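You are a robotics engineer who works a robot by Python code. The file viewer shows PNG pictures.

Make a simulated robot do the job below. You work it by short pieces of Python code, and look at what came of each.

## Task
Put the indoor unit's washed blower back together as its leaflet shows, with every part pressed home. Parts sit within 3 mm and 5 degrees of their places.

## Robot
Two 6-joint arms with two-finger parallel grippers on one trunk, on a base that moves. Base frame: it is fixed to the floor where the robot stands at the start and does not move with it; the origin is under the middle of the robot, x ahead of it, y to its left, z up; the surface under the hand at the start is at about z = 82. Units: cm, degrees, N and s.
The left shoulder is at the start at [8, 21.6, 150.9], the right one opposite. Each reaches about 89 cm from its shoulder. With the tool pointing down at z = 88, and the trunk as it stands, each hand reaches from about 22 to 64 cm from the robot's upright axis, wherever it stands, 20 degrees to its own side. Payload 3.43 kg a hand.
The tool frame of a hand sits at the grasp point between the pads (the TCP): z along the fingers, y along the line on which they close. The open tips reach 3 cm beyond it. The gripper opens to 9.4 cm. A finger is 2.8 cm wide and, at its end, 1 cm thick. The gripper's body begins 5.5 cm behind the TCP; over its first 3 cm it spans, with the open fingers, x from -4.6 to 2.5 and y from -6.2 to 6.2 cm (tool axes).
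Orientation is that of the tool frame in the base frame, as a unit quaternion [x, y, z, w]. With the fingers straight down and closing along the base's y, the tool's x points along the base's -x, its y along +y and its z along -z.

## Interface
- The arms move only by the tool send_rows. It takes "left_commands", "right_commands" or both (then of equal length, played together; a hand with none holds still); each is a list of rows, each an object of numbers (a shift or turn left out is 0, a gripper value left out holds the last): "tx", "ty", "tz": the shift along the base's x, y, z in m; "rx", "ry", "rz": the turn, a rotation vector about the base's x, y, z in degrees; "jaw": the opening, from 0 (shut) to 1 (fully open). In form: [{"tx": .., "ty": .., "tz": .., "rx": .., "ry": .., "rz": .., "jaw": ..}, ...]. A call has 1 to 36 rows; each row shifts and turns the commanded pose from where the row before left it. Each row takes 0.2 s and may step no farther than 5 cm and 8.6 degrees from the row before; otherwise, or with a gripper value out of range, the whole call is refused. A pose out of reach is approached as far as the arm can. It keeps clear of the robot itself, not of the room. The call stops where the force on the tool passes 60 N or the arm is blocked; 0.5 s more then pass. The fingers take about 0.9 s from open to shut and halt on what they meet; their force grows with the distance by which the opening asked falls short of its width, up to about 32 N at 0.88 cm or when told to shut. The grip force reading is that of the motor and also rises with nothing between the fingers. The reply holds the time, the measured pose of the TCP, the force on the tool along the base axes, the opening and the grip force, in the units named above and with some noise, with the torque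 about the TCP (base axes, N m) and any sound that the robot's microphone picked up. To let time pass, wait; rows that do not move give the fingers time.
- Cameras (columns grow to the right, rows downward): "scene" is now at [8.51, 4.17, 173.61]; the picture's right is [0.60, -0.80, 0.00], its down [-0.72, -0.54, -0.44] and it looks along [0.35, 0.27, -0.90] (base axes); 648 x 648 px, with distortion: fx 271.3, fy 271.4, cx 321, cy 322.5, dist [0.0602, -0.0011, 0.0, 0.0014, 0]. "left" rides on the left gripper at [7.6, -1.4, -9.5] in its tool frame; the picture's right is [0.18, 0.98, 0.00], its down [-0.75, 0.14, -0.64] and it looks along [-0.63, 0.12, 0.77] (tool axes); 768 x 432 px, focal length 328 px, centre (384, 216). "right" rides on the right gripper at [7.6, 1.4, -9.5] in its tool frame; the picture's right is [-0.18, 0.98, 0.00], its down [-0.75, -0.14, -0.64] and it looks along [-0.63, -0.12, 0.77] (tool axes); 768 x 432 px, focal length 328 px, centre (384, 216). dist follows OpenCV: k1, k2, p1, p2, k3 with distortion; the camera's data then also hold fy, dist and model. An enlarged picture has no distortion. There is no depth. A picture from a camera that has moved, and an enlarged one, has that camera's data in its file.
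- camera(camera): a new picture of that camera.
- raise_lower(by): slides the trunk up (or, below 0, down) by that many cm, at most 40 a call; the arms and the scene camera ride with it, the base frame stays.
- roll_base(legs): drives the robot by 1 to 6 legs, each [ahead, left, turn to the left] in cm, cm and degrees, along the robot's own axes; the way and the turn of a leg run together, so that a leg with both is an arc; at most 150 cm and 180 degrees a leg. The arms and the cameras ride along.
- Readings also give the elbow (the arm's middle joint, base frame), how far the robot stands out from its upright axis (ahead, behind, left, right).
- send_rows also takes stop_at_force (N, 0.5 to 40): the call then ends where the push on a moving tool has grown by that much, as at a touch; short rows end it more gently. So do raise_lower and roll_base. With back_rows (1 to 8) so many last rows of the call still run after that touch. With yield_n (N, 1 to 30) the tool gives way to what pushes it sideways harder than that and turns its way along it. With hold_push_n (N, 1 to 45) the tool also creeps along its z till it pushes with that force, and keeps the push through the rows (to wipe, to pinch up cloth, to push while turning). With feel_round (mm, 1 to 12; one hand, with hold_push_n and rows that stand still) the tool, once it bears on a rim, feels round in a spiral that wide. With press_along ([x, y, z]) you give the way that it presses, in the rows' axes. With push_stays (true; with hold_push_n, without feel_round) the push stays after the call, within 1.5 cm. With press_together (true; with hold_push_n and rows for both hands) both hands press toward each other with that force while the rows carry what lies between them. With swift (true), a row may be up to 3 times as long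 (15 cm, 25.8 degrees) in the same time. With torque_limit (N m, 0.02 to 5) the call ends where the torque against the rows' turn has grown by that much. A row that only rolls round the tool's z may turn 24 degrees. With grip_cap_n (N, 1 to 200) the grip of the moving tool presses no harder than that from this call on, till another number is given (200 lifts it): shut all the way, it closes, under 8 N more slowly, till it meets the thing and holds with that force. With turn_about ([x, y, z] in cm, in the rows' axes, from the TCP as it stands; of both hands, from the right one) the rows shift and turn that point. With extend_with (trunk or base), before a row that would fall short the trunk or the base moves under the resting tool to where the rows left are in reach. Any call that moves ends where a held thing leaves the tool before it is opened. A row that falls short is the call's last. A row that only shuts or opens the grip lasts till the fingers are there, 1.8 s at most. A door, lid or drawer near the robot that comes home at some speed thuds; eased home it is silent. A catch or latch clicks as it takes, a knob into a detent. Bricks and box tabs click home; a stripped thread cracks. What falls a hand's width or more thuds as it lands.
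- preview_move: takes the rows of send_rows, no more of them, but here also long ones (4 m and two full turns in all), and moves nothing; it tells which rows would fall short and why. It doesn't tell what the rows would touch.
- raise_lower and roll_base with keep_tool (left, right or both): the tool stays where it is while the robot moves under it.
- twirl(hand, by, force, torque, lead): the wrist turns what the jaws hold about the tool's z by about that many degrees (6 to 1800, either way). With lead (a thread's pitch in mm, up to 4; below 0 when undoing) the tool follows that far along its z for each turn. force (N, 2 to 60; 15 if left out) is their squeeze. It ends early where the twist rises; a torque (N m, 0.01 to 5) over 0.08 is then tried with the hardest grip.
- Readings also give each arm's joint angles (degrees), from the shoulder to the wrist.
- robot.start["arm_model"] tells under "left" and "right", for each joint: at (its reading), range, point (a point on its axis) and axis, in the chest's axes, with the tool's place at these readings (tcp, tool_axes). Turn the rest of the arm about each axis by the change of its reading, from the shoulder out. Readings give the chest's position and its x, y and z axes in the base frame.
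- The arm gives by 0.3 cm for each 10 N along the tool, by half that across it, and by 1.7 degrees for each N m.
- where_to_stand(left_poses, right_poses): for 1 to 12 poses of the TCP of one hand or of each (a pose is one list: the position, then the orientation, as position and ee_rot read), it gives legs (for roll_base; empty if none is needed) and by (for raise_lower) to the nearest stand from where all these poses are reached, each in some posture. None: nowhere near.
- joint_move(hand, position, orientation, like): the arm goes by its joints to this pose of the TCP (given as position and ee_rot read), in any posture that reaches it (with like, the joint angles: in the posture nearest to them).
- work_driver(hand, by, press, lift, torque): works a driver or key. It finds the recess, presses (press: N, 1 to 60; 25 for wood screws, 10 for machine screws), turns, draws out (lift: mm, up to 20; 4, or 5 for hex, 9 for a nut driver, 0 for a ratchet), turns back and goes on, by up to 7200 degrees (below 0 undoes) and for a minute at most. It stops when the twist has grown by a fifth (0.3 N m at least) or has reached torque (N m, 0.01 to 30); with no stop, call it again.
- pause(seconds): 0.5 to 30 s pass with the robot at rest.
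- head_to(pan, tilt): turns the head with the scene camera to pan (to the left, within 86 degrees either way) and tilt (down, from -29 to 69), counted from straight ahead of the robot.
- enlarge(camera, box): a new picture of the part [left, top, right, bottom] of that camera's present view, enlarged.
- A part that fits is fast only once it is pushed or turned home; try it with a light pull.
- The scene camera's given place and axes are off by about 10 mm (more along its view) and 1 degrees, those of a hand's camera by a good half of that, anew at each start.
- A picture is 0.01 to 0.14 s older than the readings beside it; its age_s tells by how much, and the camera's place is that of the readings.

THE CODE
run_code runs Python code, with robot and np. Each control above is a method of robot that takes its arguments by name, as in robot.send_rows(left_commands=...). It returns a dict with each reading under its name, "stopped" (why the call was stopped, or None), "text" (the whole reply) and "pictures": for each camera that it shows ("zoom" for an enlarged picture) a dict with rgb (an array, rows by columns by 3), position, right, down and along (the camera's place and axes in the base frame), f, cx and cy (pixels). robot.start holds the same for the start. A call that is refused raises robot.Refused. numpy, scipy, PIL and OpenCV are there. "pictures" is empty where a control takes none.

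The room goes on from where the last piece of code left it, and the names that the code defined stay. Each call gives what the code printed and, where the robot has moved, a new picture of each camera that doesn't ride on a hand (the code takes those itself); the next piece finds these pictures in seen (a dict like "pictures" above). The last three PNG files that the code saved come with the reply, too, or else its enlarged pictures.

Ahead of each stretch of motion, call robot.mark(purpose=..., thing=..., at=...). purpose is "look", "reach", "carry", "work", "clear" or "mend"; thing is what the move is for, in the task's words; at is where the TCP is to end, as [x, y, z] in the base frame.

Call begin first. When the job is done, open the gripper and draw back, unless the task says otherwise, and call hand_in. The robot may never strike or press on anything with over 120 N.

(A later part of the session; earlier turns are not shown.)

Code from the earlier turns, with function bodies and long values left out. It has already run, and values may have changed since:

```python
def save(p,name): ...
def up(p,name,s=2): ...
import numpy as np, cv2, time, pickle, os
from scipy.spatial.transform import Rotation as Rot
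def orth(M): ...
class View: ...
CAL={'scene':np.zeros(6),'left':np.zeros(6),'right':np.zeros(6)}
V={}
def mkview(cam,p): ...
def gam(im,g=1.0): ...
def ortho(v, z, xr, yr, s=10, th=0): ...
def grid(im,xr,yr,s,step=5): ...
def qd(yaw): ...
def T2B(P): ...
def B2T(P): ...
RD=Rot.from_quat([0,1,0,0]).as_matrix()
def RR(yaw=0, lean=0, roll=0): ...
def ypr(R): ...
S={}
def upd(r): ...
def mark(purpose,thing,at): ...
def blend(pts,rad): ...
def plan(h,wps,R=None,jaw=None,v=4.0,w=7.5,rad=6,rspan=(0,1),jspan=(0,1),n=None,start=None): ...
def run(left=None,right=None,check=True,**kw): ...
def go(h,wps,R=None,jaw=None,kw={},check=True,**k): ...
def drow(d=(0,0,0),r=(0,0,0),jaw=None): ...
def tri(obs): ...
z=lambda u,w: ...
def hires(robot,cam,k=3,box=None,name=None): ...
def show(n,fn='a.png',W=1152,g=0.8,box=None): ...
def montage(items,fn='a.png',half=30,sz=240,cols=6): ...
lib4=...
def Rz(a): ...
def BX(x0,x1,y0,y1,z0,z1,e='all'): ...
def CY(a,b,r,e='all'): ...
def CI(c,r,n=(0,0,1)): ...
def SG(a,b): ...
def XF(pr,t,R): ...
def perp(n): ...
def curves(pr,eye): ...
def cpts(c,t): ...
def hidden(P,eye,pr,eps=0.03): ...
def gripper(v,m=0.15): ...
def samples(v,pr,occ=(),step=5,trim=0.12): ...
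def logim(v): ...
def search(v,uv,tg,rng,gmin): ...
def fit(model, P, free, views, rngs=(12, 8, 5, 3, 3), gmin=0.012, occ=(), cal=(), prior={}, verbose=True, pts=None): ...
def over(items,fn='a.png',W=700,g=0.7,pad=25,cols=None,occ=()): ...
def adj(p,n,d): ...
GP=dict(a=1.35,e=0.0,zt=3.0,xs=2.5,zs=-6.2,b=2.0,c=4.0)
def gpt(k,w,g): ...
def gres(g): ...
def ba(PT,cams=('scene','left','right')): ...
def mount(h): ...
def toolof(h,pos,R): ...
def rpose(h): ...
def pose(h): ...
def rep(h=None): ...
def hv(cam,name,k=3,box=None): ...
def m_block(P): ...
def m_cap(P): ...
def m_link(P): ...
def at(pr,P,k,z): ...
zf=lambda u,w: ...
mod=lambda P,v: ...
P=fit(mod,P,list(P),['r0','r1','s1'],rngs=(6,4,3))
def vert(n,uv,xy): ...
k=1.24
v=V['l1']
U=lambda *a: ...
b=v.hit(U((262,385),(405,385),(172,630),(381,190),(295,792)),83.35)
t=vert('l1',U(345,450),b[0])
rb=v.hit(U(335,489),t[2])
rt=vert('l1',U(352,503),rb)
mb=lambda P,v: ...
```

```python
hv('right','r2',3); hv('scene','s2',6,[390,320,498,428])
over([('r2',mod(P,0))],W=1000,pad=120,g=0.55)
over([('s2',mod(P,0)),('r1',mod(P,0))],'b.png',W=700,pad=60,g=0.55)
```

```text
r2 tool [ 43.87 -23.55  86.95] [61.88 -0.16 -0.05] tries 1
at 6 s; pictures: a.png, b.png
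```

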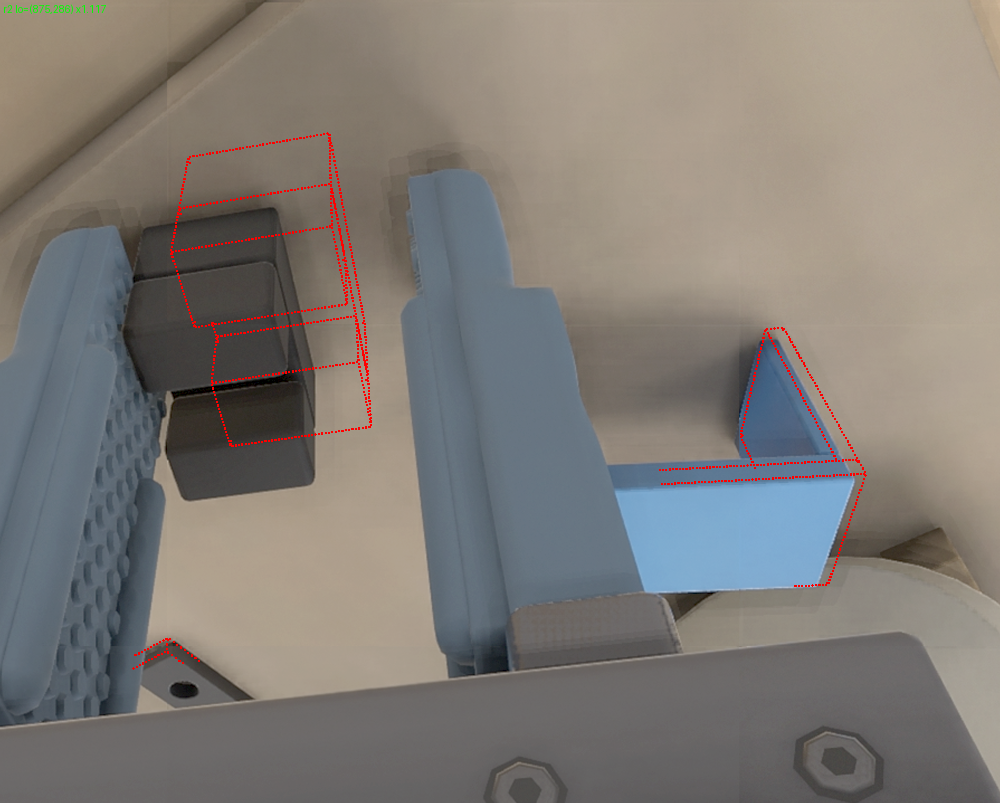

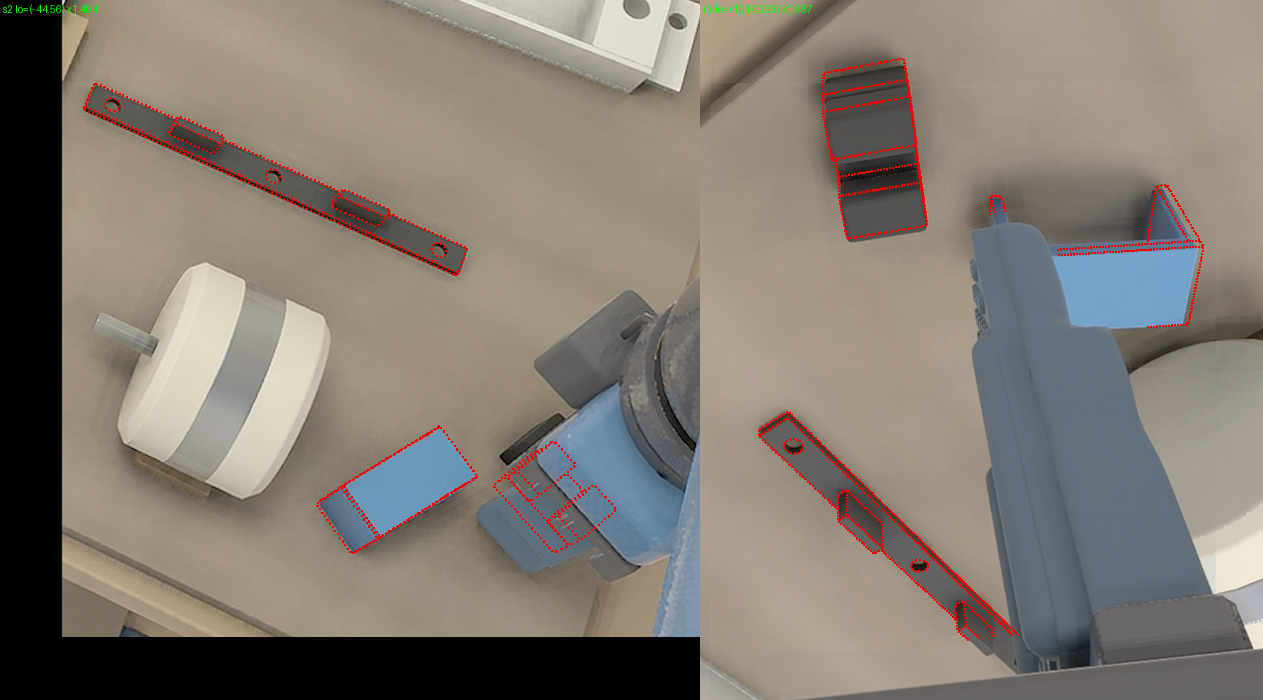

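```python
v=V['r2']; f=lambda u,w:(876+u/1.117,163+w/1.117)
print(v.hit([f(143,228),f(277,208)],83.04), v.hit([f(183,501),f(314,483),f(126,330),f(140,392),f(290,375)],85.5))
Q=dict(P); c=v.hit([f(143,228),f(277,208)],83.04).mean(0)+1.6*np.array([np.cos(np.radians(62)),np.sin(np.radians(62)),0]); Q.update(bx=c[0],by=c[1])
Q=fit(mb,Q,['bx','by','ba'],['r2'],rngs=(12,8,5))
over([('r2',mb(Q,0))],W=600,pad=60,g=0.55)
print(V['r1'].tool, V['r2'].tool)
rows=plan('right',[(43.77,-23.65,92),(43.77,-23.65,86.95)],RR(62.1),3.3,v=3,rad=3,start=V['r1'].tool)
for x in rows: print({k:round(a,4) for k,a in x.items()})
print(S['text'])
```

```text
[[ 43.7   -26.601  83.04 ]
 [ 42.137 -25.716  83.04 ]] [[ 44.913 -24.175  85.5  ]
 [ 43.393 -23.347  85.5  ]
 [ 43.74  -26.429  85.5  ]
 [ 44.197 -25.722  85.5  ]
 [ 42.628 -24.784  85.5  ]]
bx=43.69(0.01) by=-24.74(0.01) ba=62.52(0.33)
  r2:n196 med1.11
(array([ 44.224, -25.391,  96.892]), array([[-0.467, -0.884, -0.003],
       [-0.884,  0.467,  0.004],
       [-0.002,  0.004, -1.   ]])) (array([ 43.866, -23.55 ,  86.95 ]), array([[-0.471, -0.882, -0.001],
       [-0.882,  0.471, -0.003],
       [ 0.003, -0.001, -1.   ]]))
{'tx': -0.0011, 'ty': 0.0024, 'tz': -0.0071, 'rx': -0.0146, 'ry': -0.0136, 'rz': -0.0027, 'jaw': 0.3993}
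{'tx': -0.0025, 'ty': 0.0053, 'tz': -0.016, 'rx': -0.0328, 'ry': -0.0306, 'rz': -0.006, 'jaw': 0.3906}
{'tx': -0.0029, 'ty': 0.0062, 'tz': -0.0255, 'rx': -0.051, 'ry': -0.0476, 'rz': -0.0094, 'jaw': 0.3771}
{'tx': -0.0011, 'ty': 0.0024, 'tz': -0.0263, 'rx': -0.051, 'ry': -0.0476, 'rz': -0.0094, 'jaw': 0.3636}
{'tx': -0.0, 'ty': 0.0, 'tz': -0.017, 'rx': -0.0328, 'ry': -0.0306, 'rz': -0.006, 'jaw': 0.3549}
{'tx': 0.0, 'ty': 0.0, 'tz': -0.0076, 'rx': -0.0146, 'ry': -0.0136, 'rz': -0.0027, 'jaw': 0.3511}
time: 5.5
left_position: [37.12, 51.9, 105.85]
left_ee_rot: [-0.001, 1.0, 0.0, 0.0]
left_force: [0.0, 0.3, 0.5]
left_moment: [0.02, -0.02, 0.05]
left_width: 9.38
left_gripper_force: 0.1
left_joint angles: [46.1, 12.9, 0.0, 102.0, 0.0, -115.0, -46.1]
left_elbow: [15.99, 29.97, 116.42]
right_position: [47.46, -15.03, 87.11]
right_ee_rot: [-0.59, 0.808, -0.001, -0.001]
right_force: [0.2, -0.3, 0.2]
right_moment: [0.0, -0.02, -0.03]
right_width: 3.79
right_gripper_force: 0.4
right_joint angles: [-9.4, 8.5, 0.0, 73.8, -0.2, -82.2, -62.9]
right_elbow: [16.55, -20.29, 115.68]
right joints allow a turn about the tool's z of: [230.0, -110.0]
trunk travel left (down, up): [-84.0, 0.0]
robot x, y, heading: [0.05, 0.36, 0.0]
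stands out: [52.8, 33.2, 58.1, 30.4]
chest position: [0.13, -0.05, 150.89]
chest axes: [[1.0, 0.0, -0.0002], [0.0, 1.0, -0.0001], [0.0002, 0.0001, 1.0]]
head pan, tilt: [37.2, 63.9]
at 6 s; pictures: a.png
```

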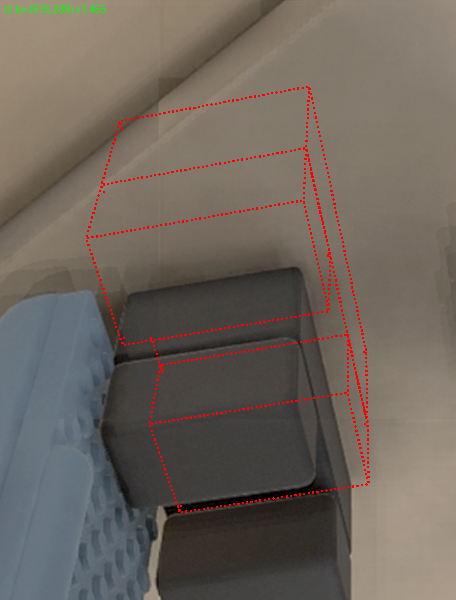

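```python
src=lib4[lib4.index('def over('):]
src=src.replace("ims=[]\n","ims=[]; PAN.clear()\n").replace("ims.append(J)","ims.append(J); PAN.append([n,lo,a,None])").replace("for j in r: I.paste(j,(x,y)); x+=j.width","for j in r: I.paste(j,(x,y)); PAN[[id(q) for q in ims].index(id(j))][3]=np.array([x,y]); x+=j.width").replace("'%s lo=(%.0f,%.0f) x%.3f'%(n,lo[0],lo[1],a)","n")
lib6='PAN=[]\n'+src+'''
def px(i,*uv):
    n,lo,a,o=PAN[i]; return (np.array(uv,float).squeeze()-o)/a+lo
'''
open('lib6.py','w').write(lib6); exec(lib6)
over([('r2',mod(P,0))],'x.png',W=1000,pad=120,g=0.55); print(PAN); os.remove('x.png')
c=v.hit(px(0,(143,228),(277,208)),83.04); print(c, v.hit(px(0,(183,501),(314,483)),85.5))
c=c.mean(0)+1.6*np.array([np.cos(np.radians(62)),np.sin(np.radians(62)),0]); Q.update(bx=c[0],by=c[1])
Q=fit(mb,Q,['bx','by','ba'],['r2'],rngs=(12,8,5))
over([('r2',mb(Q,0))],W=600,pad=60,g=0.55)
```

```text
[['r2', array([874.507, 285.814]), np.float64(1.1174364861555743), array([0, 0])]]
[[ 45.164 -25.111  83.04 ]
 [ 43.441 -24.166  83.04 ]] [[ 46.626 -22.342  85.5  ]
 [ 44.915 -21.45   85.5  ]]
bx=45.04(0.00) by=-23.24(0.00) ba=61.70(0.16)
  r2:n402 med0.56
at 6 s; pictures: a.png
```

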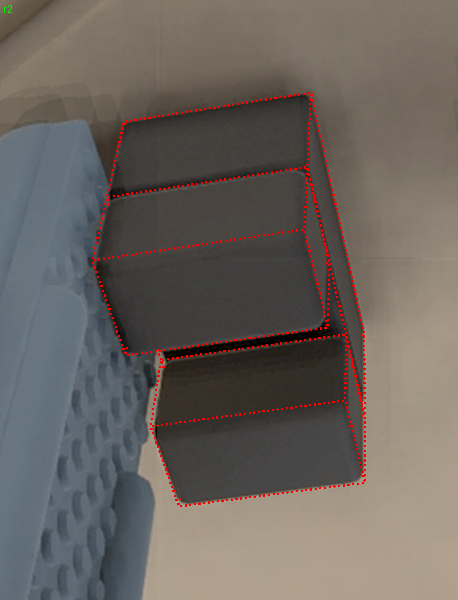

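```python
hv('scene','s2',6,[420,320,528,428])
v=V['r2']; g=XF([BX(-4.6,2.5,-6.2,6.2,-8.5,-5.5),BX(-1.4,1.4,1.9,2.9,-5.5,3),BX(-1.4,1.4,-2.9,-1.9,-5.5,3),BX(7.1,8.1,0.9,1.9,-10,-9)],*v.tool)
over([('s2',g+mb(Q,0))],W=800,pad=120,g=0.6)
g=XF([BX(-4.6,2.5,-6.2,6.2,-8.5,-5.5),BX(-1.4,1.4,2.6,3.6,-5.5,3),BX(-1.4,1.4,-3.6,-2.6,-5.5,3),BX(7.1,8.1,0.9,1.9,-10,-9)],*V['r1'].tool)
over([('s1',g+mb(P,0))],'b.png',W=700,pad=100,g=0.6)
```

```text
at 6 s; pictures: a.png, b.png
```

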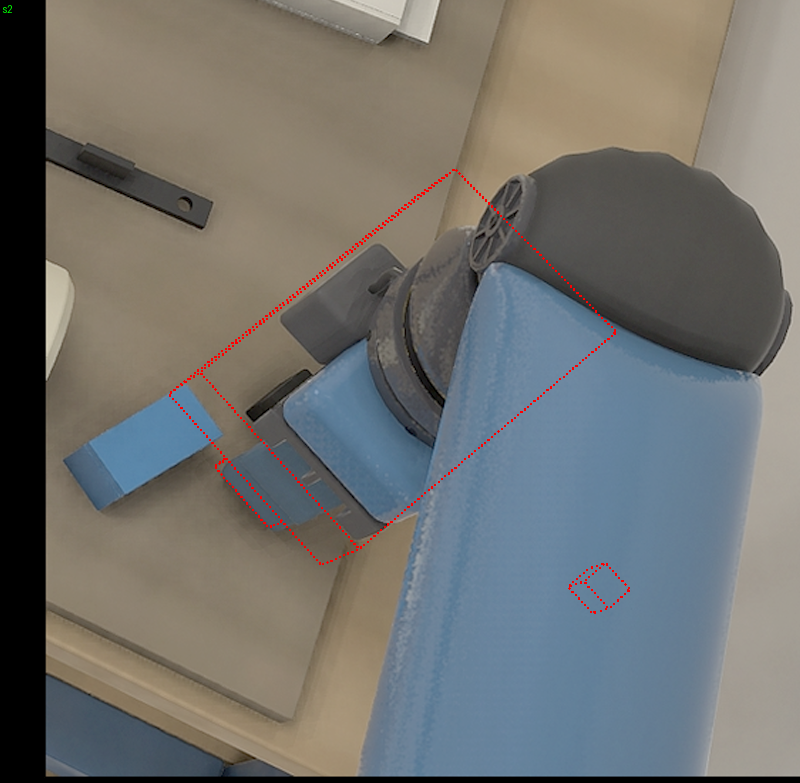

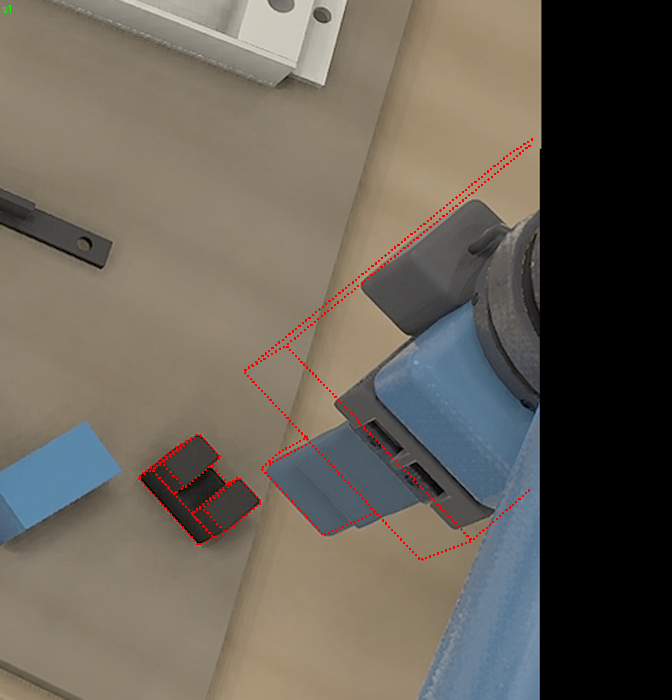

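```python
mark('reach','bearing block',(45.04,-23.24,86.95))
rows=plan('right',(45.04,-23.24,86.95),RR(61.9),n=3)+[drow(jaw=0),drow()]
r=run(right=rows)
hv('right','r3',3,[256,72,512,288])
Q=fit(mb,Q,['bx','by','ba'],['r3'],rngs=(12,8,5))
over([('r3',mb(Q,0))],W=600,pad=90,g=0.55)
```

```text
right p [ 44.92 -23.2   87.07] ypr [61.74  0.12 -0.23] F [-0.1 -0.2  0.8] M [-0.04  0.04  0.  ] w 1.94 gf 31.9
t 7.4 stopped None []
r3 tool [ 44.98 -23.17  87.08] [61.7   0.03 -0.36] tries 1
bx=45.02(0.01) by=-23.12(0.01) ba=62.00(0.30)
  r3:n224 med0.47
at 7 s; pictures: scene, a.png
```

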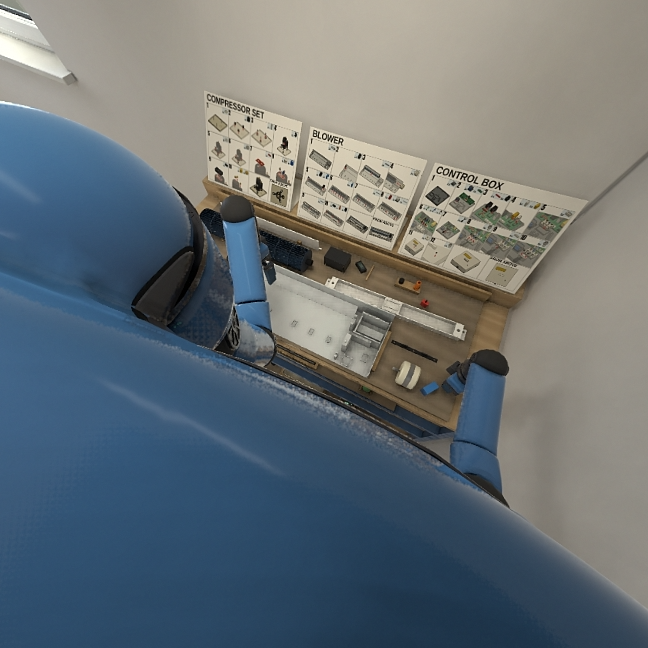

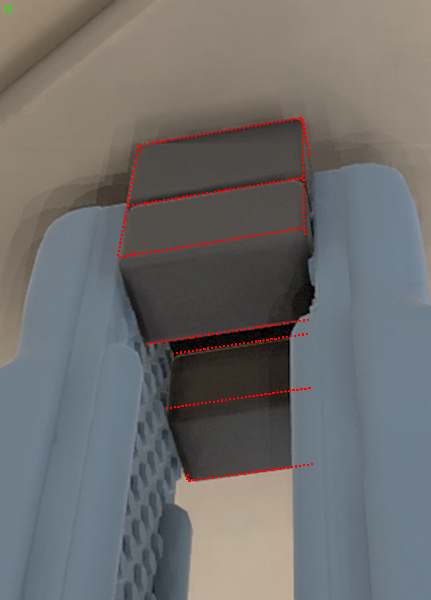

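```python
def inhand(v,pos,R):
    t,Rt=v.tool; return Rt.T@(np.array(pos)-t), Rt.T@R
HB=inhand(V['r3'],(Q['bx'],Q['by'],Q['zb']),Rz(Q['ba'])); print(HB[0],Rot.from_matrix(HB[1]@RD).as_rotvec(degrees=True))
mark('carry','bearing block',(51.3,63.6,90.9))
r=go('right',[(45.0,-23.2,98),B2T((48,2,107))],RR(-10.6),rspan=(0.15,1),rad=7)
r=upd(robot.roll_base(legs=[[2.5,37.4,10.6]])); rep(); print(S['robot x, y, heading'],B2T(S['chest position']),S['chest axes'])
r=upd(robot.head_to(pan=0,tilt=60))
```

```text
[-0.058  0.005  4.043] [-0.359  0.024 -0.3  ]
right p [ 47.58  -6.89 106.91] ypr [-10.26   0.23   0.23] F [-0.3 -0.4  0.4] M [-0.01  0.04 -0.03] w 1.94 gf 31.1
t 10.6 stopped None []
left p [ 43.15  88.65 106.01] ypr [0.07 0.01 0.11] F [ 0.1 -0.5  0.4] M [-0.01  0.   -0.02] w 9.38 gf 0.1
right p [ 53.92  38.72 107.06] ypr [-0.16  0.02  0.23] F [ 0.1 -0.   0.1] M [0.01 0.03 0.02] w 1.94 gf 31.9
t 13.6 stopped None []
[-0.85, 37.21, 10.6] [  5.765  36.624 150.82 ] [[0.9831, 0.1832, -0.0002], [-0.1832, 0.9831, 0.0017], [0.0005, -0.0017, 1.0]]
at 15 s; pictures: scene
```

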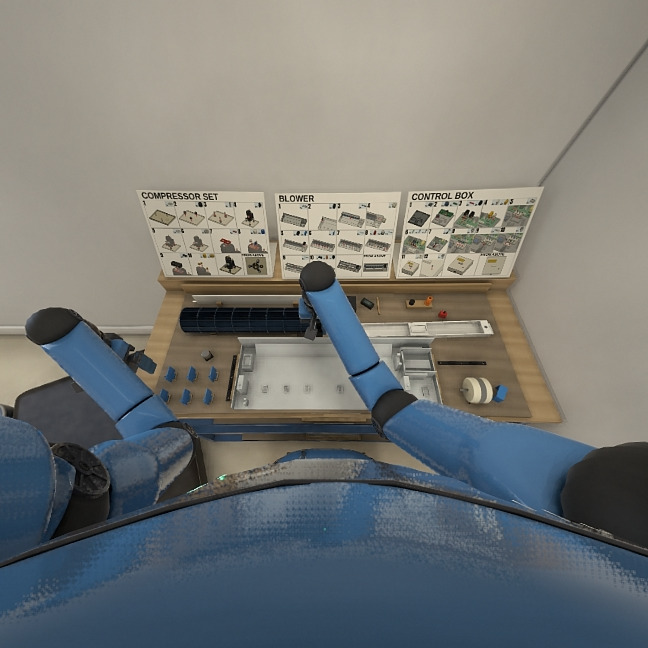

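```python
hv('scene','s3',6,[150,270,530,425]); hv('left','l2',3); hv('right','r4',3)
print(V['s3'].rgb.shape)
print(show('s3','a.png',1500,0.85,(0,0,1250,950)), show('l2','b.png',1152))
print(show('s3','c.png',1500,0.85,(1100,0,2350,950)))
```

```text
l2 tool [ 43.14  88.67 105.86] [-0.06 -0.08  0.  ] tries 1
r4 tool [ 54.02  38.87 106.81] [-0.09 -0.11  0.18] tries 1
(925, 2238, 3)
0.8333333333333334 2.0
0.7586666666666666
at 15 s; pictures: a.png, b.png, c.png
```

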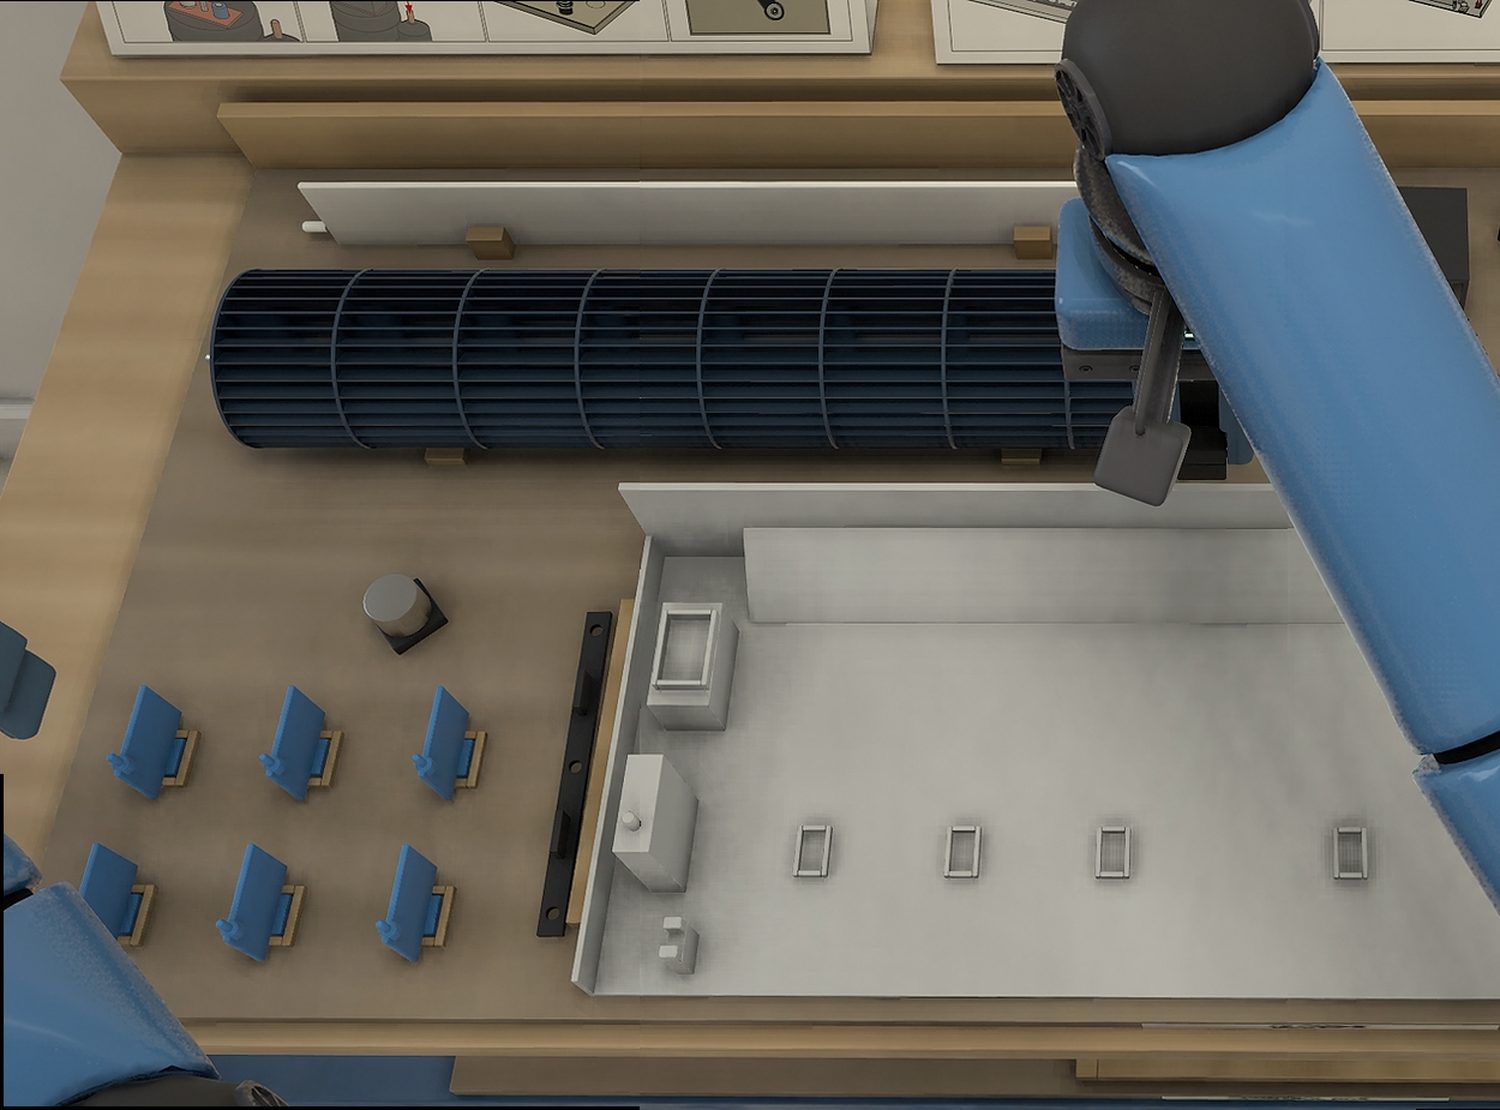

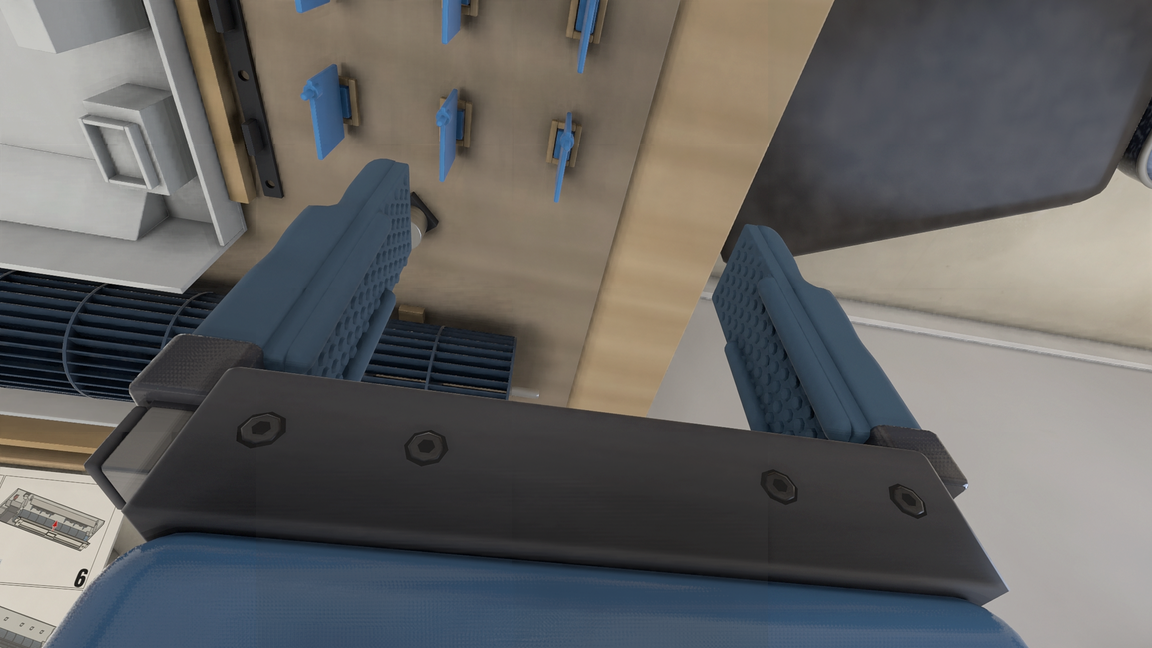

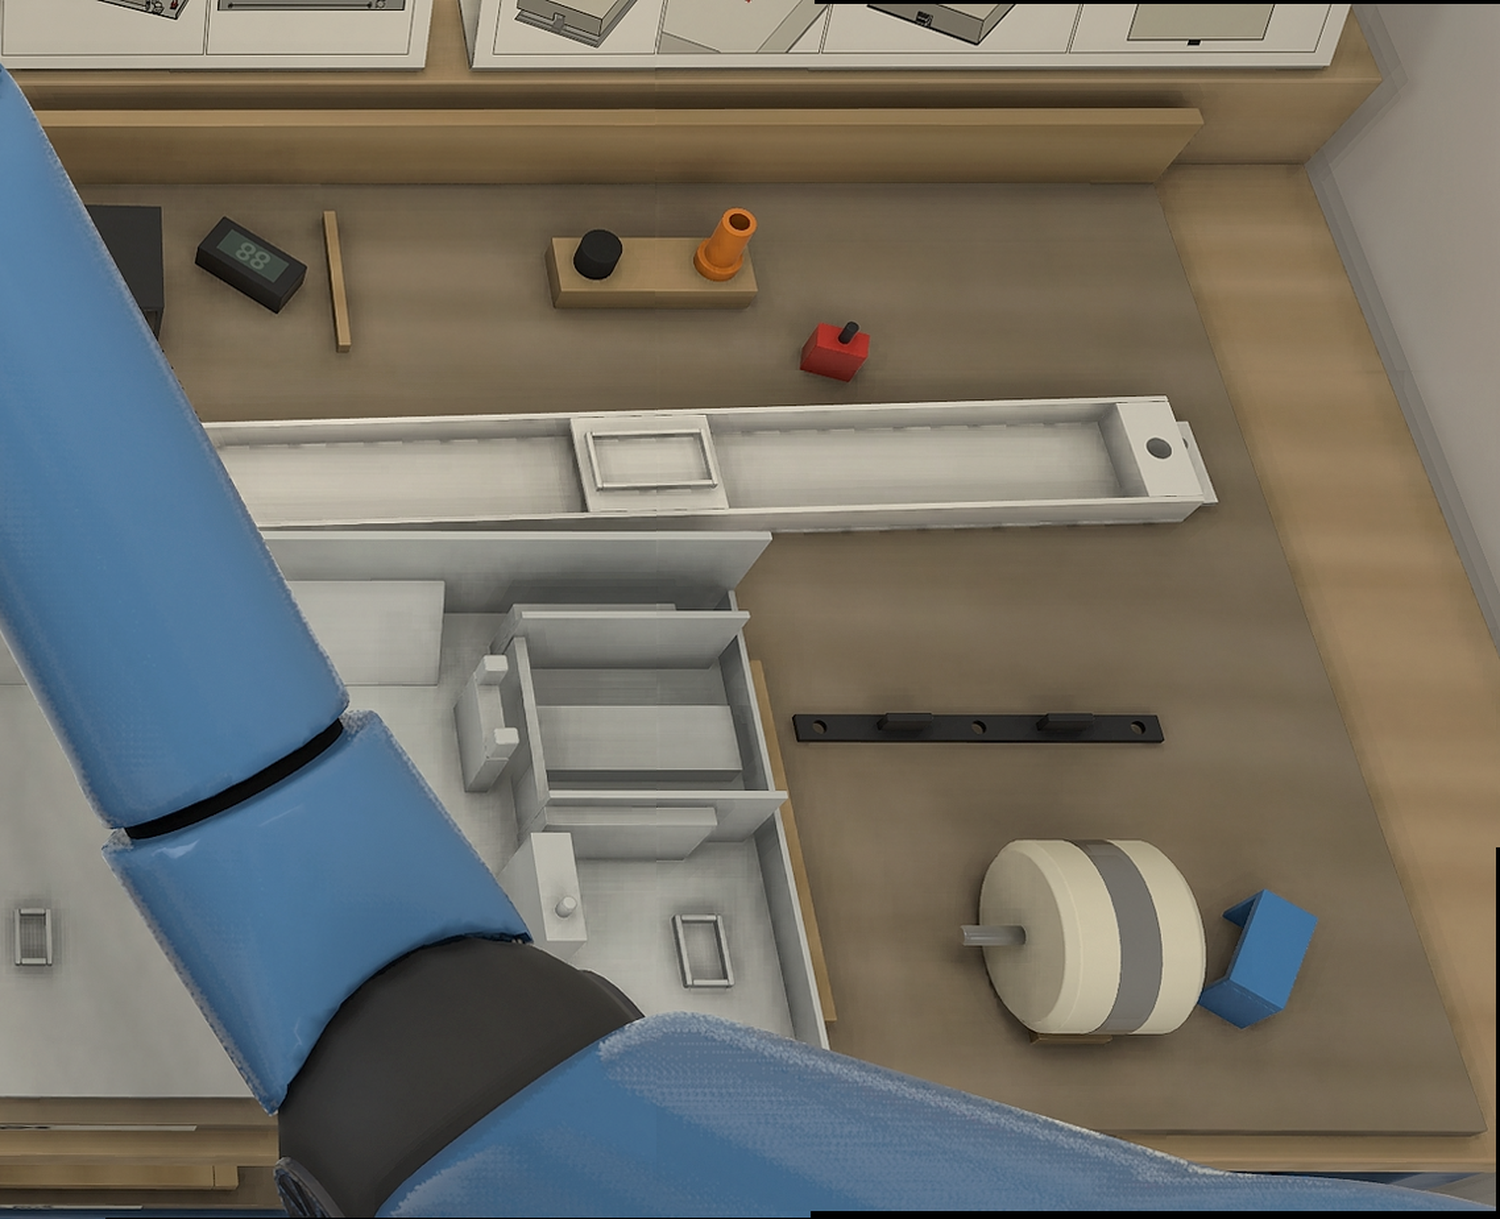

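```python
A=lambda *a: np.array(a,float).squeeze()*0.83333
C=lambda *a: np.array(a,float).squeeze()*0.758667+[1100,0]
S1=lambda *a: np.array(a,float).squeeze()*0.935833
v=V['s3']; zf=83.35
print('sockL',v.hit(A((811,850),(962,851),(1113,852),(1350,853)),zf+.6), v.hit(A((797,825),(832,825),(829,877),(793,877)),zf+.6))
print('ped',v.hit(A((662,603),(722,603),(710,704),(647,704)),86.83))
print('pillarL',v.hit(A((628,755),(663,755),(649,851),(613,851)),89.87),v.hit(A(628,821),90.8))
for nm,a,b in [('pinR',C(564,906),S1(291,645)),('pilR1',C(531,833),S1(303,595)),('pilR2',C(585,939),S1(293,684)),('earF',C(506,735),S1(335,529)),('earB',C(495,662),S1(357,481)),
   ('wallF r',C(787,792),S1(511,655)),('wallF l',C(548,791),S1(342,578)),('wallB r',C(749,611),S1(568,529)),('wallB l',C(521,611),S1(403,457)),('back',C(772,533),S1(609,477)),
   ('lowF r',C(717,808),S1(459,644)),('stopB',C(526,638),S1(404,484)),('railB',C(729,705),S1(533,598)),('railF',C(740,769),S1(517,644)),('swsock',C(702,950),S1(412,749)),
   ('shaft',C(962,936),S1(591,816)),('spout',C(739,220),S1(757,272)),('plug',C(600,246),S1(648,257)),('sw',C(851,326),S1(804,386)),('panhole',C(1159,448),S1(1001,574)),('hA',C(1138,727),S1(852,760)),('hC',C(820,726),S1(602,650))]:
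    x,e=tri([('s3',a),('s1',b)]); print(nm,x.round(2),e.round(2))
print('s1 socks',V['s1'].hit(S1((70,581),(182,634),(297,770),(412,749)),zf+.6))
print('s1 step',V['s1'].hit(S1((283,731),(339,758),(314,809),(256,781)),zf+.6),V['s1'].hit(S1((411,717),(440,728),(418,781),(385,769)),zf+.6))
```

```text
sockL [[42.571 57.329 83.95 ]
 [42.516 50.287 83.95 ]
 [42.461 43.263 83.95 ]
 [42.402 32.273 83.95 ]] [[43.757 58.112 83.95 ]
 [43.755 56.468 83.95 ]
 [41.308 56.361 83.95 ]
 [41.309 58.03  83.95 ]]
ped [[53.78  65.15  86.83 ]
 [53.771 62.251 86.83 ]
 [48.661 62.158 86.83 ]
 [48.667 65.12  86.83 ]]
pillarL [[45.153 64.642 89.87 ]
 [45.15  63.075 89.87 ]
 [40.819 63.065 89.87 ]
 [40.821 64.637 89.87 ]] [41.867 63.886 90.8  ]
pinR [41.74 11.75 90.45] [0. 0.]
pilR1 [44.89 12.42 89.77] [0.05 0.05]
pilR2 [40.52 10.85 89.32] [0.22 0.22]
earF [49.46 12.58 88.95] [0.01 0.01]
earB [52.6  12.66 89.13] [0.05 0.05]
wallF r [46.86  1.52 89.09] [0.03 0.03]
wallF l [47.12 11.12 88.66] [0.01 0.01]
wallB r [55.01  1.44 89.01] [0.03 0.03]
wallB l [55.24 11.06 88.68] [0.01 0.01]
back [57.71  0.63 91.07] [0.03 0.03]
lowF r [46.53  4.17 88.28] [0.03 0.03]
stopB [54.69 10.51 86.95] [0.03 0.03]
railB [52.23  1.6  85.28] [0.01 0.01]
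railF [49.59  1.39 84.56] [0.03 0.03]
swsock [41.89  4.18 83.64] [0.01 0.01]
shaft [41.62 -5.39 86.54] [0.04 0.04]
spout [75.98 -2.51 88.07] [0.05 0.05]
plug [76.06  3.5  85.71] [0.1 0.1]
sw [71.07 -7.46 86.27] [0.05 0.05]
panhole [ 65.03 -20.83  85.19] [0. 0.]
hA [ 51.96 -17.08  83.24] [0.01 0.01]
hC [51.93 -2.95 83.44] [0.04 0.04]
s1 socks [[42.306 25.119 83.95 ]
 [42.23  18.093 83.95 ]
 [37.953  9.185 83.95 ]
 [41.76   4.178 83.95 ]]
s1 step [[39.603 10.761 83.95 ]
 [39.56   7.459 83.95 ]
 [36.408  7.5   83.95 ]
 [36.429 10.877 83.95 ]] [[43.402  4.927 83.95 ]
 [43.521  3.294 83.95 ]
 [40.264  3.205 83.95 ]
 [40.093  5.027 83.95 ]]
at 15 s; pictures: none, as the robot has not moved
```

```python
mark('carry','bearing block',(51.3,63.6,90.9))
r=upd(robot.raise_lower(by=-10)); rep(); print(S['chest position'])
hv('left','l3',3); hv('right','r5',3)
r=go('right',[(51.3,63.6,95.0)],RR(0))
hv('right','r6',3); print(S['right_joint angles'],S['chest position'])
show('r6','a.png'); show('r5','b.png')
```

```text
left p [43.09 88.79 96.05] ypr [ 0.07 -0.    0.  ] F [-0.   0.3  0.7] M [-0.01 -0.01 -0.01] w 9.38 gf 0.0
right p [54.04 38.75 97.04] ypr [-0.16  0.01  0.11] F [ 0.1 -0.9 -0.7] M [-0.    0.03  0.03] w 1.94 gf 31.6
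t 16.8 stopped None []
[-0.98, 37.41, 140.94]
l3 tool [43.13 88.77 95.77] [-0.1  -0.02  0.09] tries 1
r5 tool [53.91 38.87 96.88] [-0.02 -0.08  0.13] tries 1
right p [51.35 63.63 95.13] ypr [-0.16  0.01  0.11] F [-0.  -0.1  0.3] M [-0.01 -0.02 -0.01] w 1.94 gf 32.1
t 19.0 stopped None []
r6 tool [51.23 63.48 94.94] [-0.15 -0.09  0.13] tries 1
[-52.2, 47.5, 0.0, 42.5, 0.1, -90.0, 52.3] [-0.96, 37.43, 140.94]
at 19 s; pictures: scene, a.png, b.png
```

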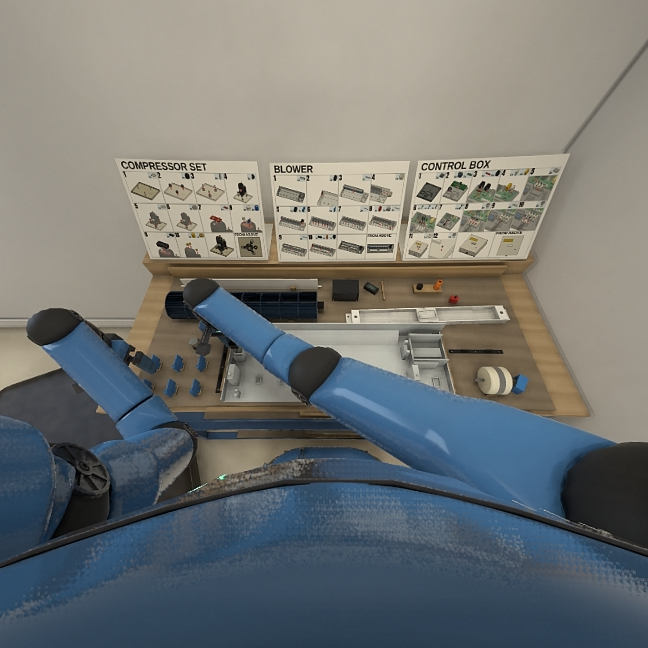

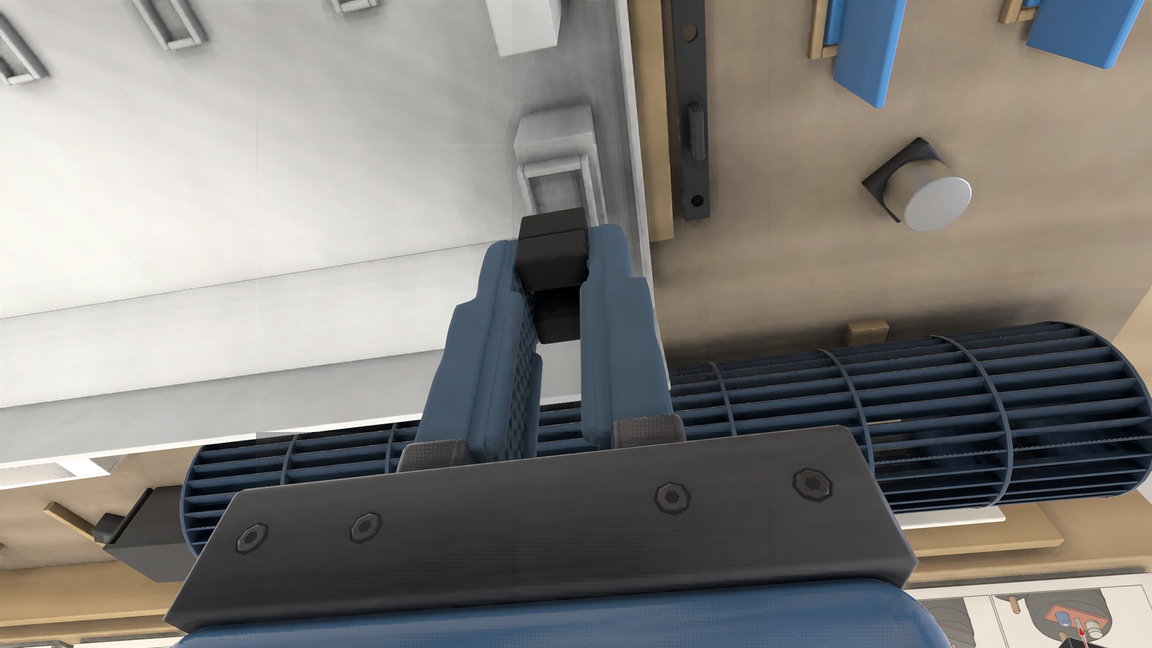

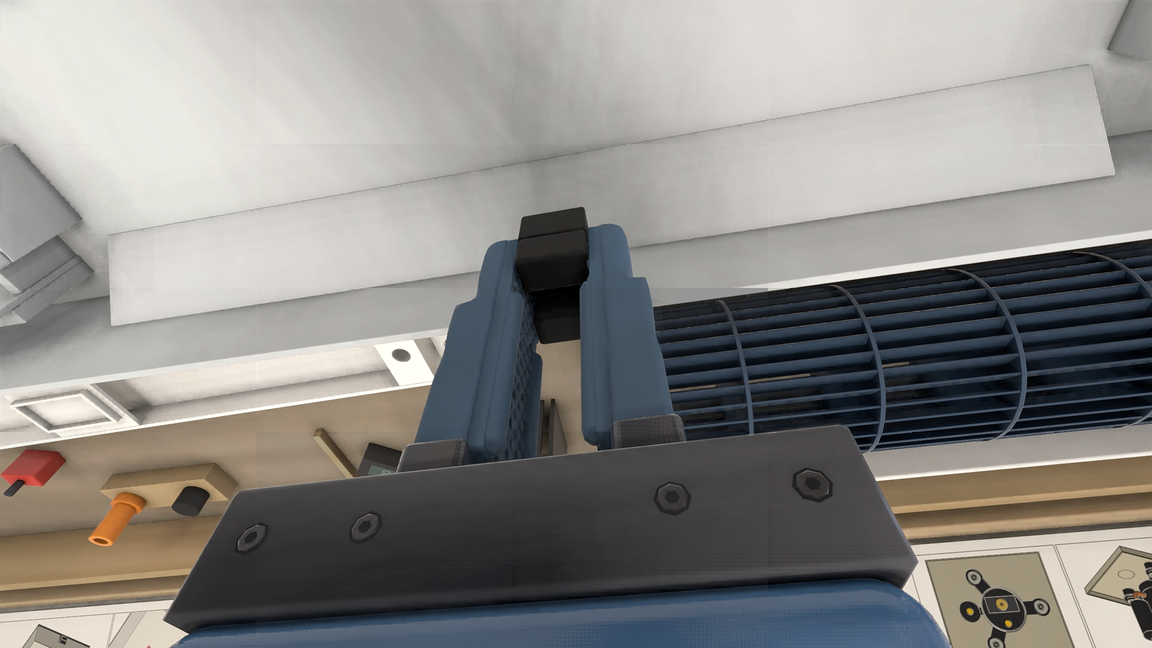

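```python
lib7 = r'''
def vpose(s):
    d=CAL[s.cam]; p=s.pos0+s.R0@d[:3]; R=s.R0@Rot.from_rotvec(np.radians(d[3:6])).as_matrix()
    e=getattr(s,'dv',None)
    if e is not None and USE_DV[0]:
        c=s.tool[0] if s.cam!='scene' else p; Rm=Rot.from_rotvec(np.radians(e[3:])).as_matrix(); p=c+Rm@(p-c)+e[:3]; R=Rm@R
    return p,R
USE_DV=[True]
View.pose=vpose
def carr(pr,eye):
    C=curves(pr,eye); A=np.zeros((len(C),3,3)); K=np.zeros(len(C),bool)
    for i,c in enumerate(C):
        A[i,0]=c[1]
        if c[0]=='s': A[i,1]=c[2]-c[1]
        else: A[i,1]=c[2]; A[i,2]=c[3]; K[i]=True
    return A,K
def apts(A,K,idx,t):
    a=np.where(K[idx],np.cos(2*np.pi*t),t); b=np.where(K[idx],np.sin(2*np.pi*t),0)
    return A[idx,0]+A[idx,1]*a[:,None]+A[idx,2]*b[:,None]
def fit(model,P,free,views,rngs=(10,6,4,3),gmin=0.012,occ=(),cal=(),dv=None,prior={},verbose=True,grip=False):
    P=dict(P); vs=[V[n] for n in views]; nf=len(free); nc=6*len(cal); gk=list(GP) if grip else []
    if dv:
        for v in vs:
            if getattr(v,'dv',None) is None: v.dv=np.zeros(6)
    N=nf+nc+(6*len(vs) if dv else 0)+len(gk)
    for rng in rngs:
        Js=[];Es=[];Ws=[];info=[]
        for vi,v in enumerate(vs):
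            pr=model(P,v); m=[]
            for i,t,uv,tg in samples(v,pr,occ(v) if callable(occ) else occ):
                q,nr,w=search(v,uv,tg,rng*v.f/984,gmin); k=w>0
                if k.any(): m.append((np.full(k.sum(),i),t[k],q[k],nr[k],w[k]/max(1,np.sqrt(k.sum()/12))))
            if not m: continue
            idx,t,q,nr,w=[np.concatenate([a[j] for a in m]) for j in range(5)]
            eye=v.pose()[0]; X=apts(*carr(pr,eye),idx,t); E=lambda X:((v.proj(X)-q)*nr).sum(1)*984/v.f
            e=E(X); J=np.zeros((len(e),N))
            for j,k in enumerate(free):
                Q=dict(P); Q[k]+=1e-3; J[:,j]=(E(apts(*carr(model(Q,v),eye),idx,t))-e)/1e-3
            if v.cam in cal:
                for j in range(6):
                    CAL[v.cam][j]+=1e-3; J[:,nf+6*cal.index(v.cam)+j]=(E(X)-e)/1e-3; CAL[v.cam][j]-=1e-3
            if dv:
                for j in range(6):
                    v.dv[j]+=1e-3; J[:,nf+nc+6*vi+j]=(E(X)-e)/1e-3; v.dv[j]-=1e-3
            Js.append(J);Es.append(e);Ws.append(w);info.append(v.name)
        J=np.vstack(Js);e=np.concatenate(Es);w=np.concatenate(Ws)
        PJ=[];Pe=[]
        def addp(j,val,sd): r=np.zeros(N); r[j]=2.5/sd; PJ.append(r); Pe.append(val*2.5/sd)
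        for j,k in enumerate(free):
            addp(j,0,5 if k.endswith('a') else 1.0)
            if k in prior: addp(j,P[k]-prior[k][0],prior[k][1])
        for ci,c in enumerate(cal):
            for j in range(6): addp(nf+6*ci+j,CAL[c][j],1.2 if c=='scene' else 0.6)
        if dv:
            for vi,v in enumerate(vs):
                for j in range(6): addp(nf+nc+6*vi+j,v.dv[j],dv[j//3]*(2 if v.cam=='scene' else 1))
        if grip:
            du=USE_DV[0]; USE_DV[0]=False
            g0=np.array(gres(GP)); GJ=np.zeros((len(g0),N))
            for j,k in enumerate(gk):
                g=dict(GP); g[k]+=1e-3; GJ[:,N-len(gk)+j]=(np.array(gres(g))-g0)/1e-3
            for ci,c in enumerate(cal):
                for j in range(6):
                    CAL[c][j]+=1e-3; GJ[:,nf+6*ci+j]=(np.array(gres(GP))-g0)/1e-3; CAL[c][j]-=1e-3
            PJ+=list(GJ*2.5); Pe+=list(g0*2.5); USE_DV[0]=du
        PJ=np.array(PJ);Pe=np.array(Pe); d=np.zeros(N); sc=max(1.0,rng/4)
        for it in range(25):
            r=e+J@d; s2=sc*(1+3*0.7**it); ww=w*w/(1+(r/s2)**2)
            H=J.T@(J*ww[:,None])+PJ.T@PJ; d=-np.linalg.solve(H,J.T@(ww*e)+PJ.T@Pe)
        for j,k in enumerate(free): P[k]+=d[j]
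        for ci,c in enumerate(cal): CAL[c]=CAL[c]+d[nf+6*ci:nf+6*ci+6]
        if dv:
            for vi,v in enumerate(vs): v.dv=v.dv+d[nf+nc+6*vi:nf+nc+6*vi+6]
        for j,k in enumerate(gk): GP[k]+=d[N-len(gk)+j]
    if verbose:
        sd=np.sqrt(np.diag(np.linalg.inv(H)))*2.5
        print(' '.join('%s=%.2f'%(k,P[k])+('(%.2f)'%s if s>0.025 else '') for k,s in zip(free,sd)))
        for ci,c in enumerate(cal): print(c,CAL[c],sd[nf+6*ci:nf+6*ci+6])
        r=np.split(e+J@d,np.cumsum([len(a) for a in Es])[:-1])
        if dv:
            for n,a in zip(info,r): print('  %s n%d med%.2f'%(n,len(a),np.median(abs(a))),V[n].dv.round(2))
        else: print('  '+' '.join('%s:n%d med%.2f'%(n,len(a),np.median(abs(a))) for n,a in zip(info,r)))
    return P
def rim(x,y,L,W,z,h,t=0.3):
    return [BX(x-L/2,x+L/2,y-W/2,y-W/2+t,z,z+h),BX(x-L/2,x+L/2,y+W/2-t,y+W/2,z,z+h),BX(x-L/2,x-L/2+t,y-W/2+t,y+W/2-t,z,z+h),BX(x+L/2-t,x+L/2,y-W/2+t,y+W/2-t,z,z+h)]
def chx(P,pr): 
    R=Rz(P['Ca']); c=np.array([47,34,0.]); return XF(pr,c-R@c+[P['Cx'],P['Cy'],P['Cz']],R)
def chp(P,p):
    R=Rz(P['Ca']); c=np.array([47,34,0.]); return R@(np.array(p,float)-c)+c+[P['Cx'],P['Cy'],P['Cz']]
def m_ped(P):
    zf=P['zf']
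    return [BX(P['ax']-P['pL']/2,P['ax']+P['pL']/2,P['py']-P['pW']/2,P['py']+P['pW']/2,zf,P['pz'])]+rim(P['ax'],P['py'],P['rL'],P['rW'],P['pz'],P['rh'],P['rt'])
def m_walls(P):
    zf=P['zf'];t=P['wt']
    return [BX(P['X1'],P['X1']+t,P['Y0']-t,P['Y1']+t,zf,P['zbw']),BX(P['X0'],P['X1'],P['Y0']-t,P['Y0'],zf,P['zsw']),BX(P['X0'],P['X1'],P['Y1'],P['Y1']+t,zf,P['zsw'])]
def m_pil(P):
    o=[]
    for y in (P['qyL'],P['qyR']):
        o+=[BX(P['qx0'],P['qx1'],y-P['qW']/2,y+P['qW']/2,P['zf'],P['qz']),CY((P['nx'],y,P['qz']),(P['nx'],y,P['qz']+P['nh']),P['nr'])]
    return o
def vy(P,i): return P['vyc']+(P['vg']+(abs(i)-1)*P['vp'])*np.sign(i)
def m_vs(P):
    o=[]
    for i in (-3,-2,-1,1,2,3): o+=rim(P['vx'],vy(P,i),P['vL'],P['vW'],P['zf'],P['vh'],P['rt'])
    return o
def m_socks(P): return rim(P['tx'],P['ty'],P['tL'],P['tL'],P['zf'],P['th'],P['rt'])+rim(P['wx'],P['wy'],P['wL'],P['wW'],P['zf'],P['th'],P['rt'])
def m_crad(P):
    ax=P['ax'];zf=P['zf']
    o=[BX(ax-P['uL']/2,ax+P['uL']/2,P['uy']-P['uW']/2,P['uy']+P['uW']/2,zf,P['uz'])]
    for s in (-1,1):
        o.append(BX(ax+s*P['uG']/2,ax+s*P['uL']/2,P['uy']-P['uW']/2,P['uy']+P['uW']/2,P['uz'],P['uz2']))
        o.append(BX(ax+s*P['mG']/2,ax+s*(P['mG']/2+P['mt']),P['my0'],P['my1'],zf,P['mz']))
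        o.append(BX(ax+s*(P['mG']/2+P['mt']),ax+s*P['oL']/2,P['oy0'],P['my1'],zf,P['oz']))
    o.append(BX(ax-P['mG']/2,ax+P['mG']/2,P['sy0'],P['sy1'],zf,P['sz']))
    o.append(BX(ax-P['aW']/2,ax+P['aW']/2,P['my0'],P['sy0'],zf,P['az']))
    return o
def m_fork(P):
    o=[]
    for y in (P['fyL'],P['fyR']):
        o.append(BX(P['fx']-P['fL']/2,P['fx']+P['fL']/2,y-P['fW']/2,y+P['fW']/2,P['zf'],P['fz']))
        for s in (-1,1): o.append(BX(P['fx']+s*P['fG']/2,P['fx']+s*P['fL']/2,y-P['fW']/2,y+P['fW']/2,P['fz'],P['fz2']))
    return o
def m_scroll(P):
    a=[(P['sx0'],P['scy0'],P['zf']),(P['sx0'],P['scy1'],P['zf']),(P['X1'],P['scy1'],P['scz']),(P['X1'],P['scy0'],P['scz'])]
    return [SG(a[i],a[(i+1)%4]) for i in range(4)]
def m_ch(P): return chx(P,m_ped(P)+m_walls(P)+m_pil(P)+m_vs(P)+m_socks(P)+m_crad(P)+m_fork(P)+m_scroll(P))
'''
open('lib7.py','w').write(lib7); exec(lib7)
v=V['s3']
print(v.hit(A((593,993),(664,557),(750,622)),zf), v.hit(C((438,685),(465,790),(489,790)),zf), V['s1'].hit(S1((426,877),(216,757),(228,763),(316,574),(331,580)),zf))
print(vert('s3',A(744,529),(57.85,61.4)), v.hit(A((675,973),(695,973)),zf), v.hit(A((665,917),(682,917),(660,958),(678,958)),86.3))
CH=dict(Ca=0.0,Cx=0,Cy=0,Cz=0,zf=83.35,ax=51.2,py=63.65,pL=5.14,pW=2.92,pz=86.83,rL=3.85,rW=2.6,rh=0.62,rt=0.3,wt=0.3,X0=35.95,X1=57.85,Y0=0.95,Y1=66.42,zbw=91.05,zsw=85.8,
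 qyL=63.85,qyR=11.65,qx0=40.8,qx1=45.15,qW=1.58,qz=89.87,nx=41.85,nh=0.8,nr=0.33,vyc=37.75,vg=5.5,vp=7.03,vx=42.45,vL=2.45,vW=1.65,vh=0.6,
 tx=38.1,ty=9.15,tL=3.25,th=0.6,wx=41.9,wy=4.15,wL=3.2,wW=1.8,uL=3.9,uy=12.62,uW=1.0,uz=87.7,uG=2.3,uz2=89.0,mG=7.55,mt=0.35,my0=1.5,my1=11.1,mz=88.9,oL=9.0,oy0=4.15,oz=88.3,
 sy0=10.5,sy1=11.1,sz=86.95,aW=2.8,az=85.0,fyL=63.0,fyR=12.6,fx=37.9,fL=1.9,fW=0.8,fz=85.5,fG=0.8,fz2=86.3,sx0=54.3,scy0=13.9,scy1=61.5,scz=86.3)
over([('s1',m_ch(CH),(47,9,85),14),('s3',m_ch(CH),(47,60,85),14)],W=780,g=1.0)
```

```text
[[36.21  66.661 83.35 ]
 [57.793 66.529 83.35 ]
 [54.236 61.723 83.35 ]] [[54.017 13.664 83.35 ]
 [49.069 13.101 83.35 ]
 [49.066 12.053 83.35 ]] [[35.87   0.826 83.35 ]
 [36.865 13.42  83.35 ]
 [36.85  12.698 83.35 ]
 [49.101 13.036 83.35 ]
 [49.139 12.129 83.35 ]]
[57.691 61.668 86.842] [[37.096 63.062 83.35 ]
 [37.096 62.15  83.35 ]] [[38.875 63.011 86.3  ]
 [38.874 62.25  86.3  ]
 [37.075 62.975 86.3  ]
 [37.075 62.178 86.3  ]]
at 19 s; pictures: a.png
```

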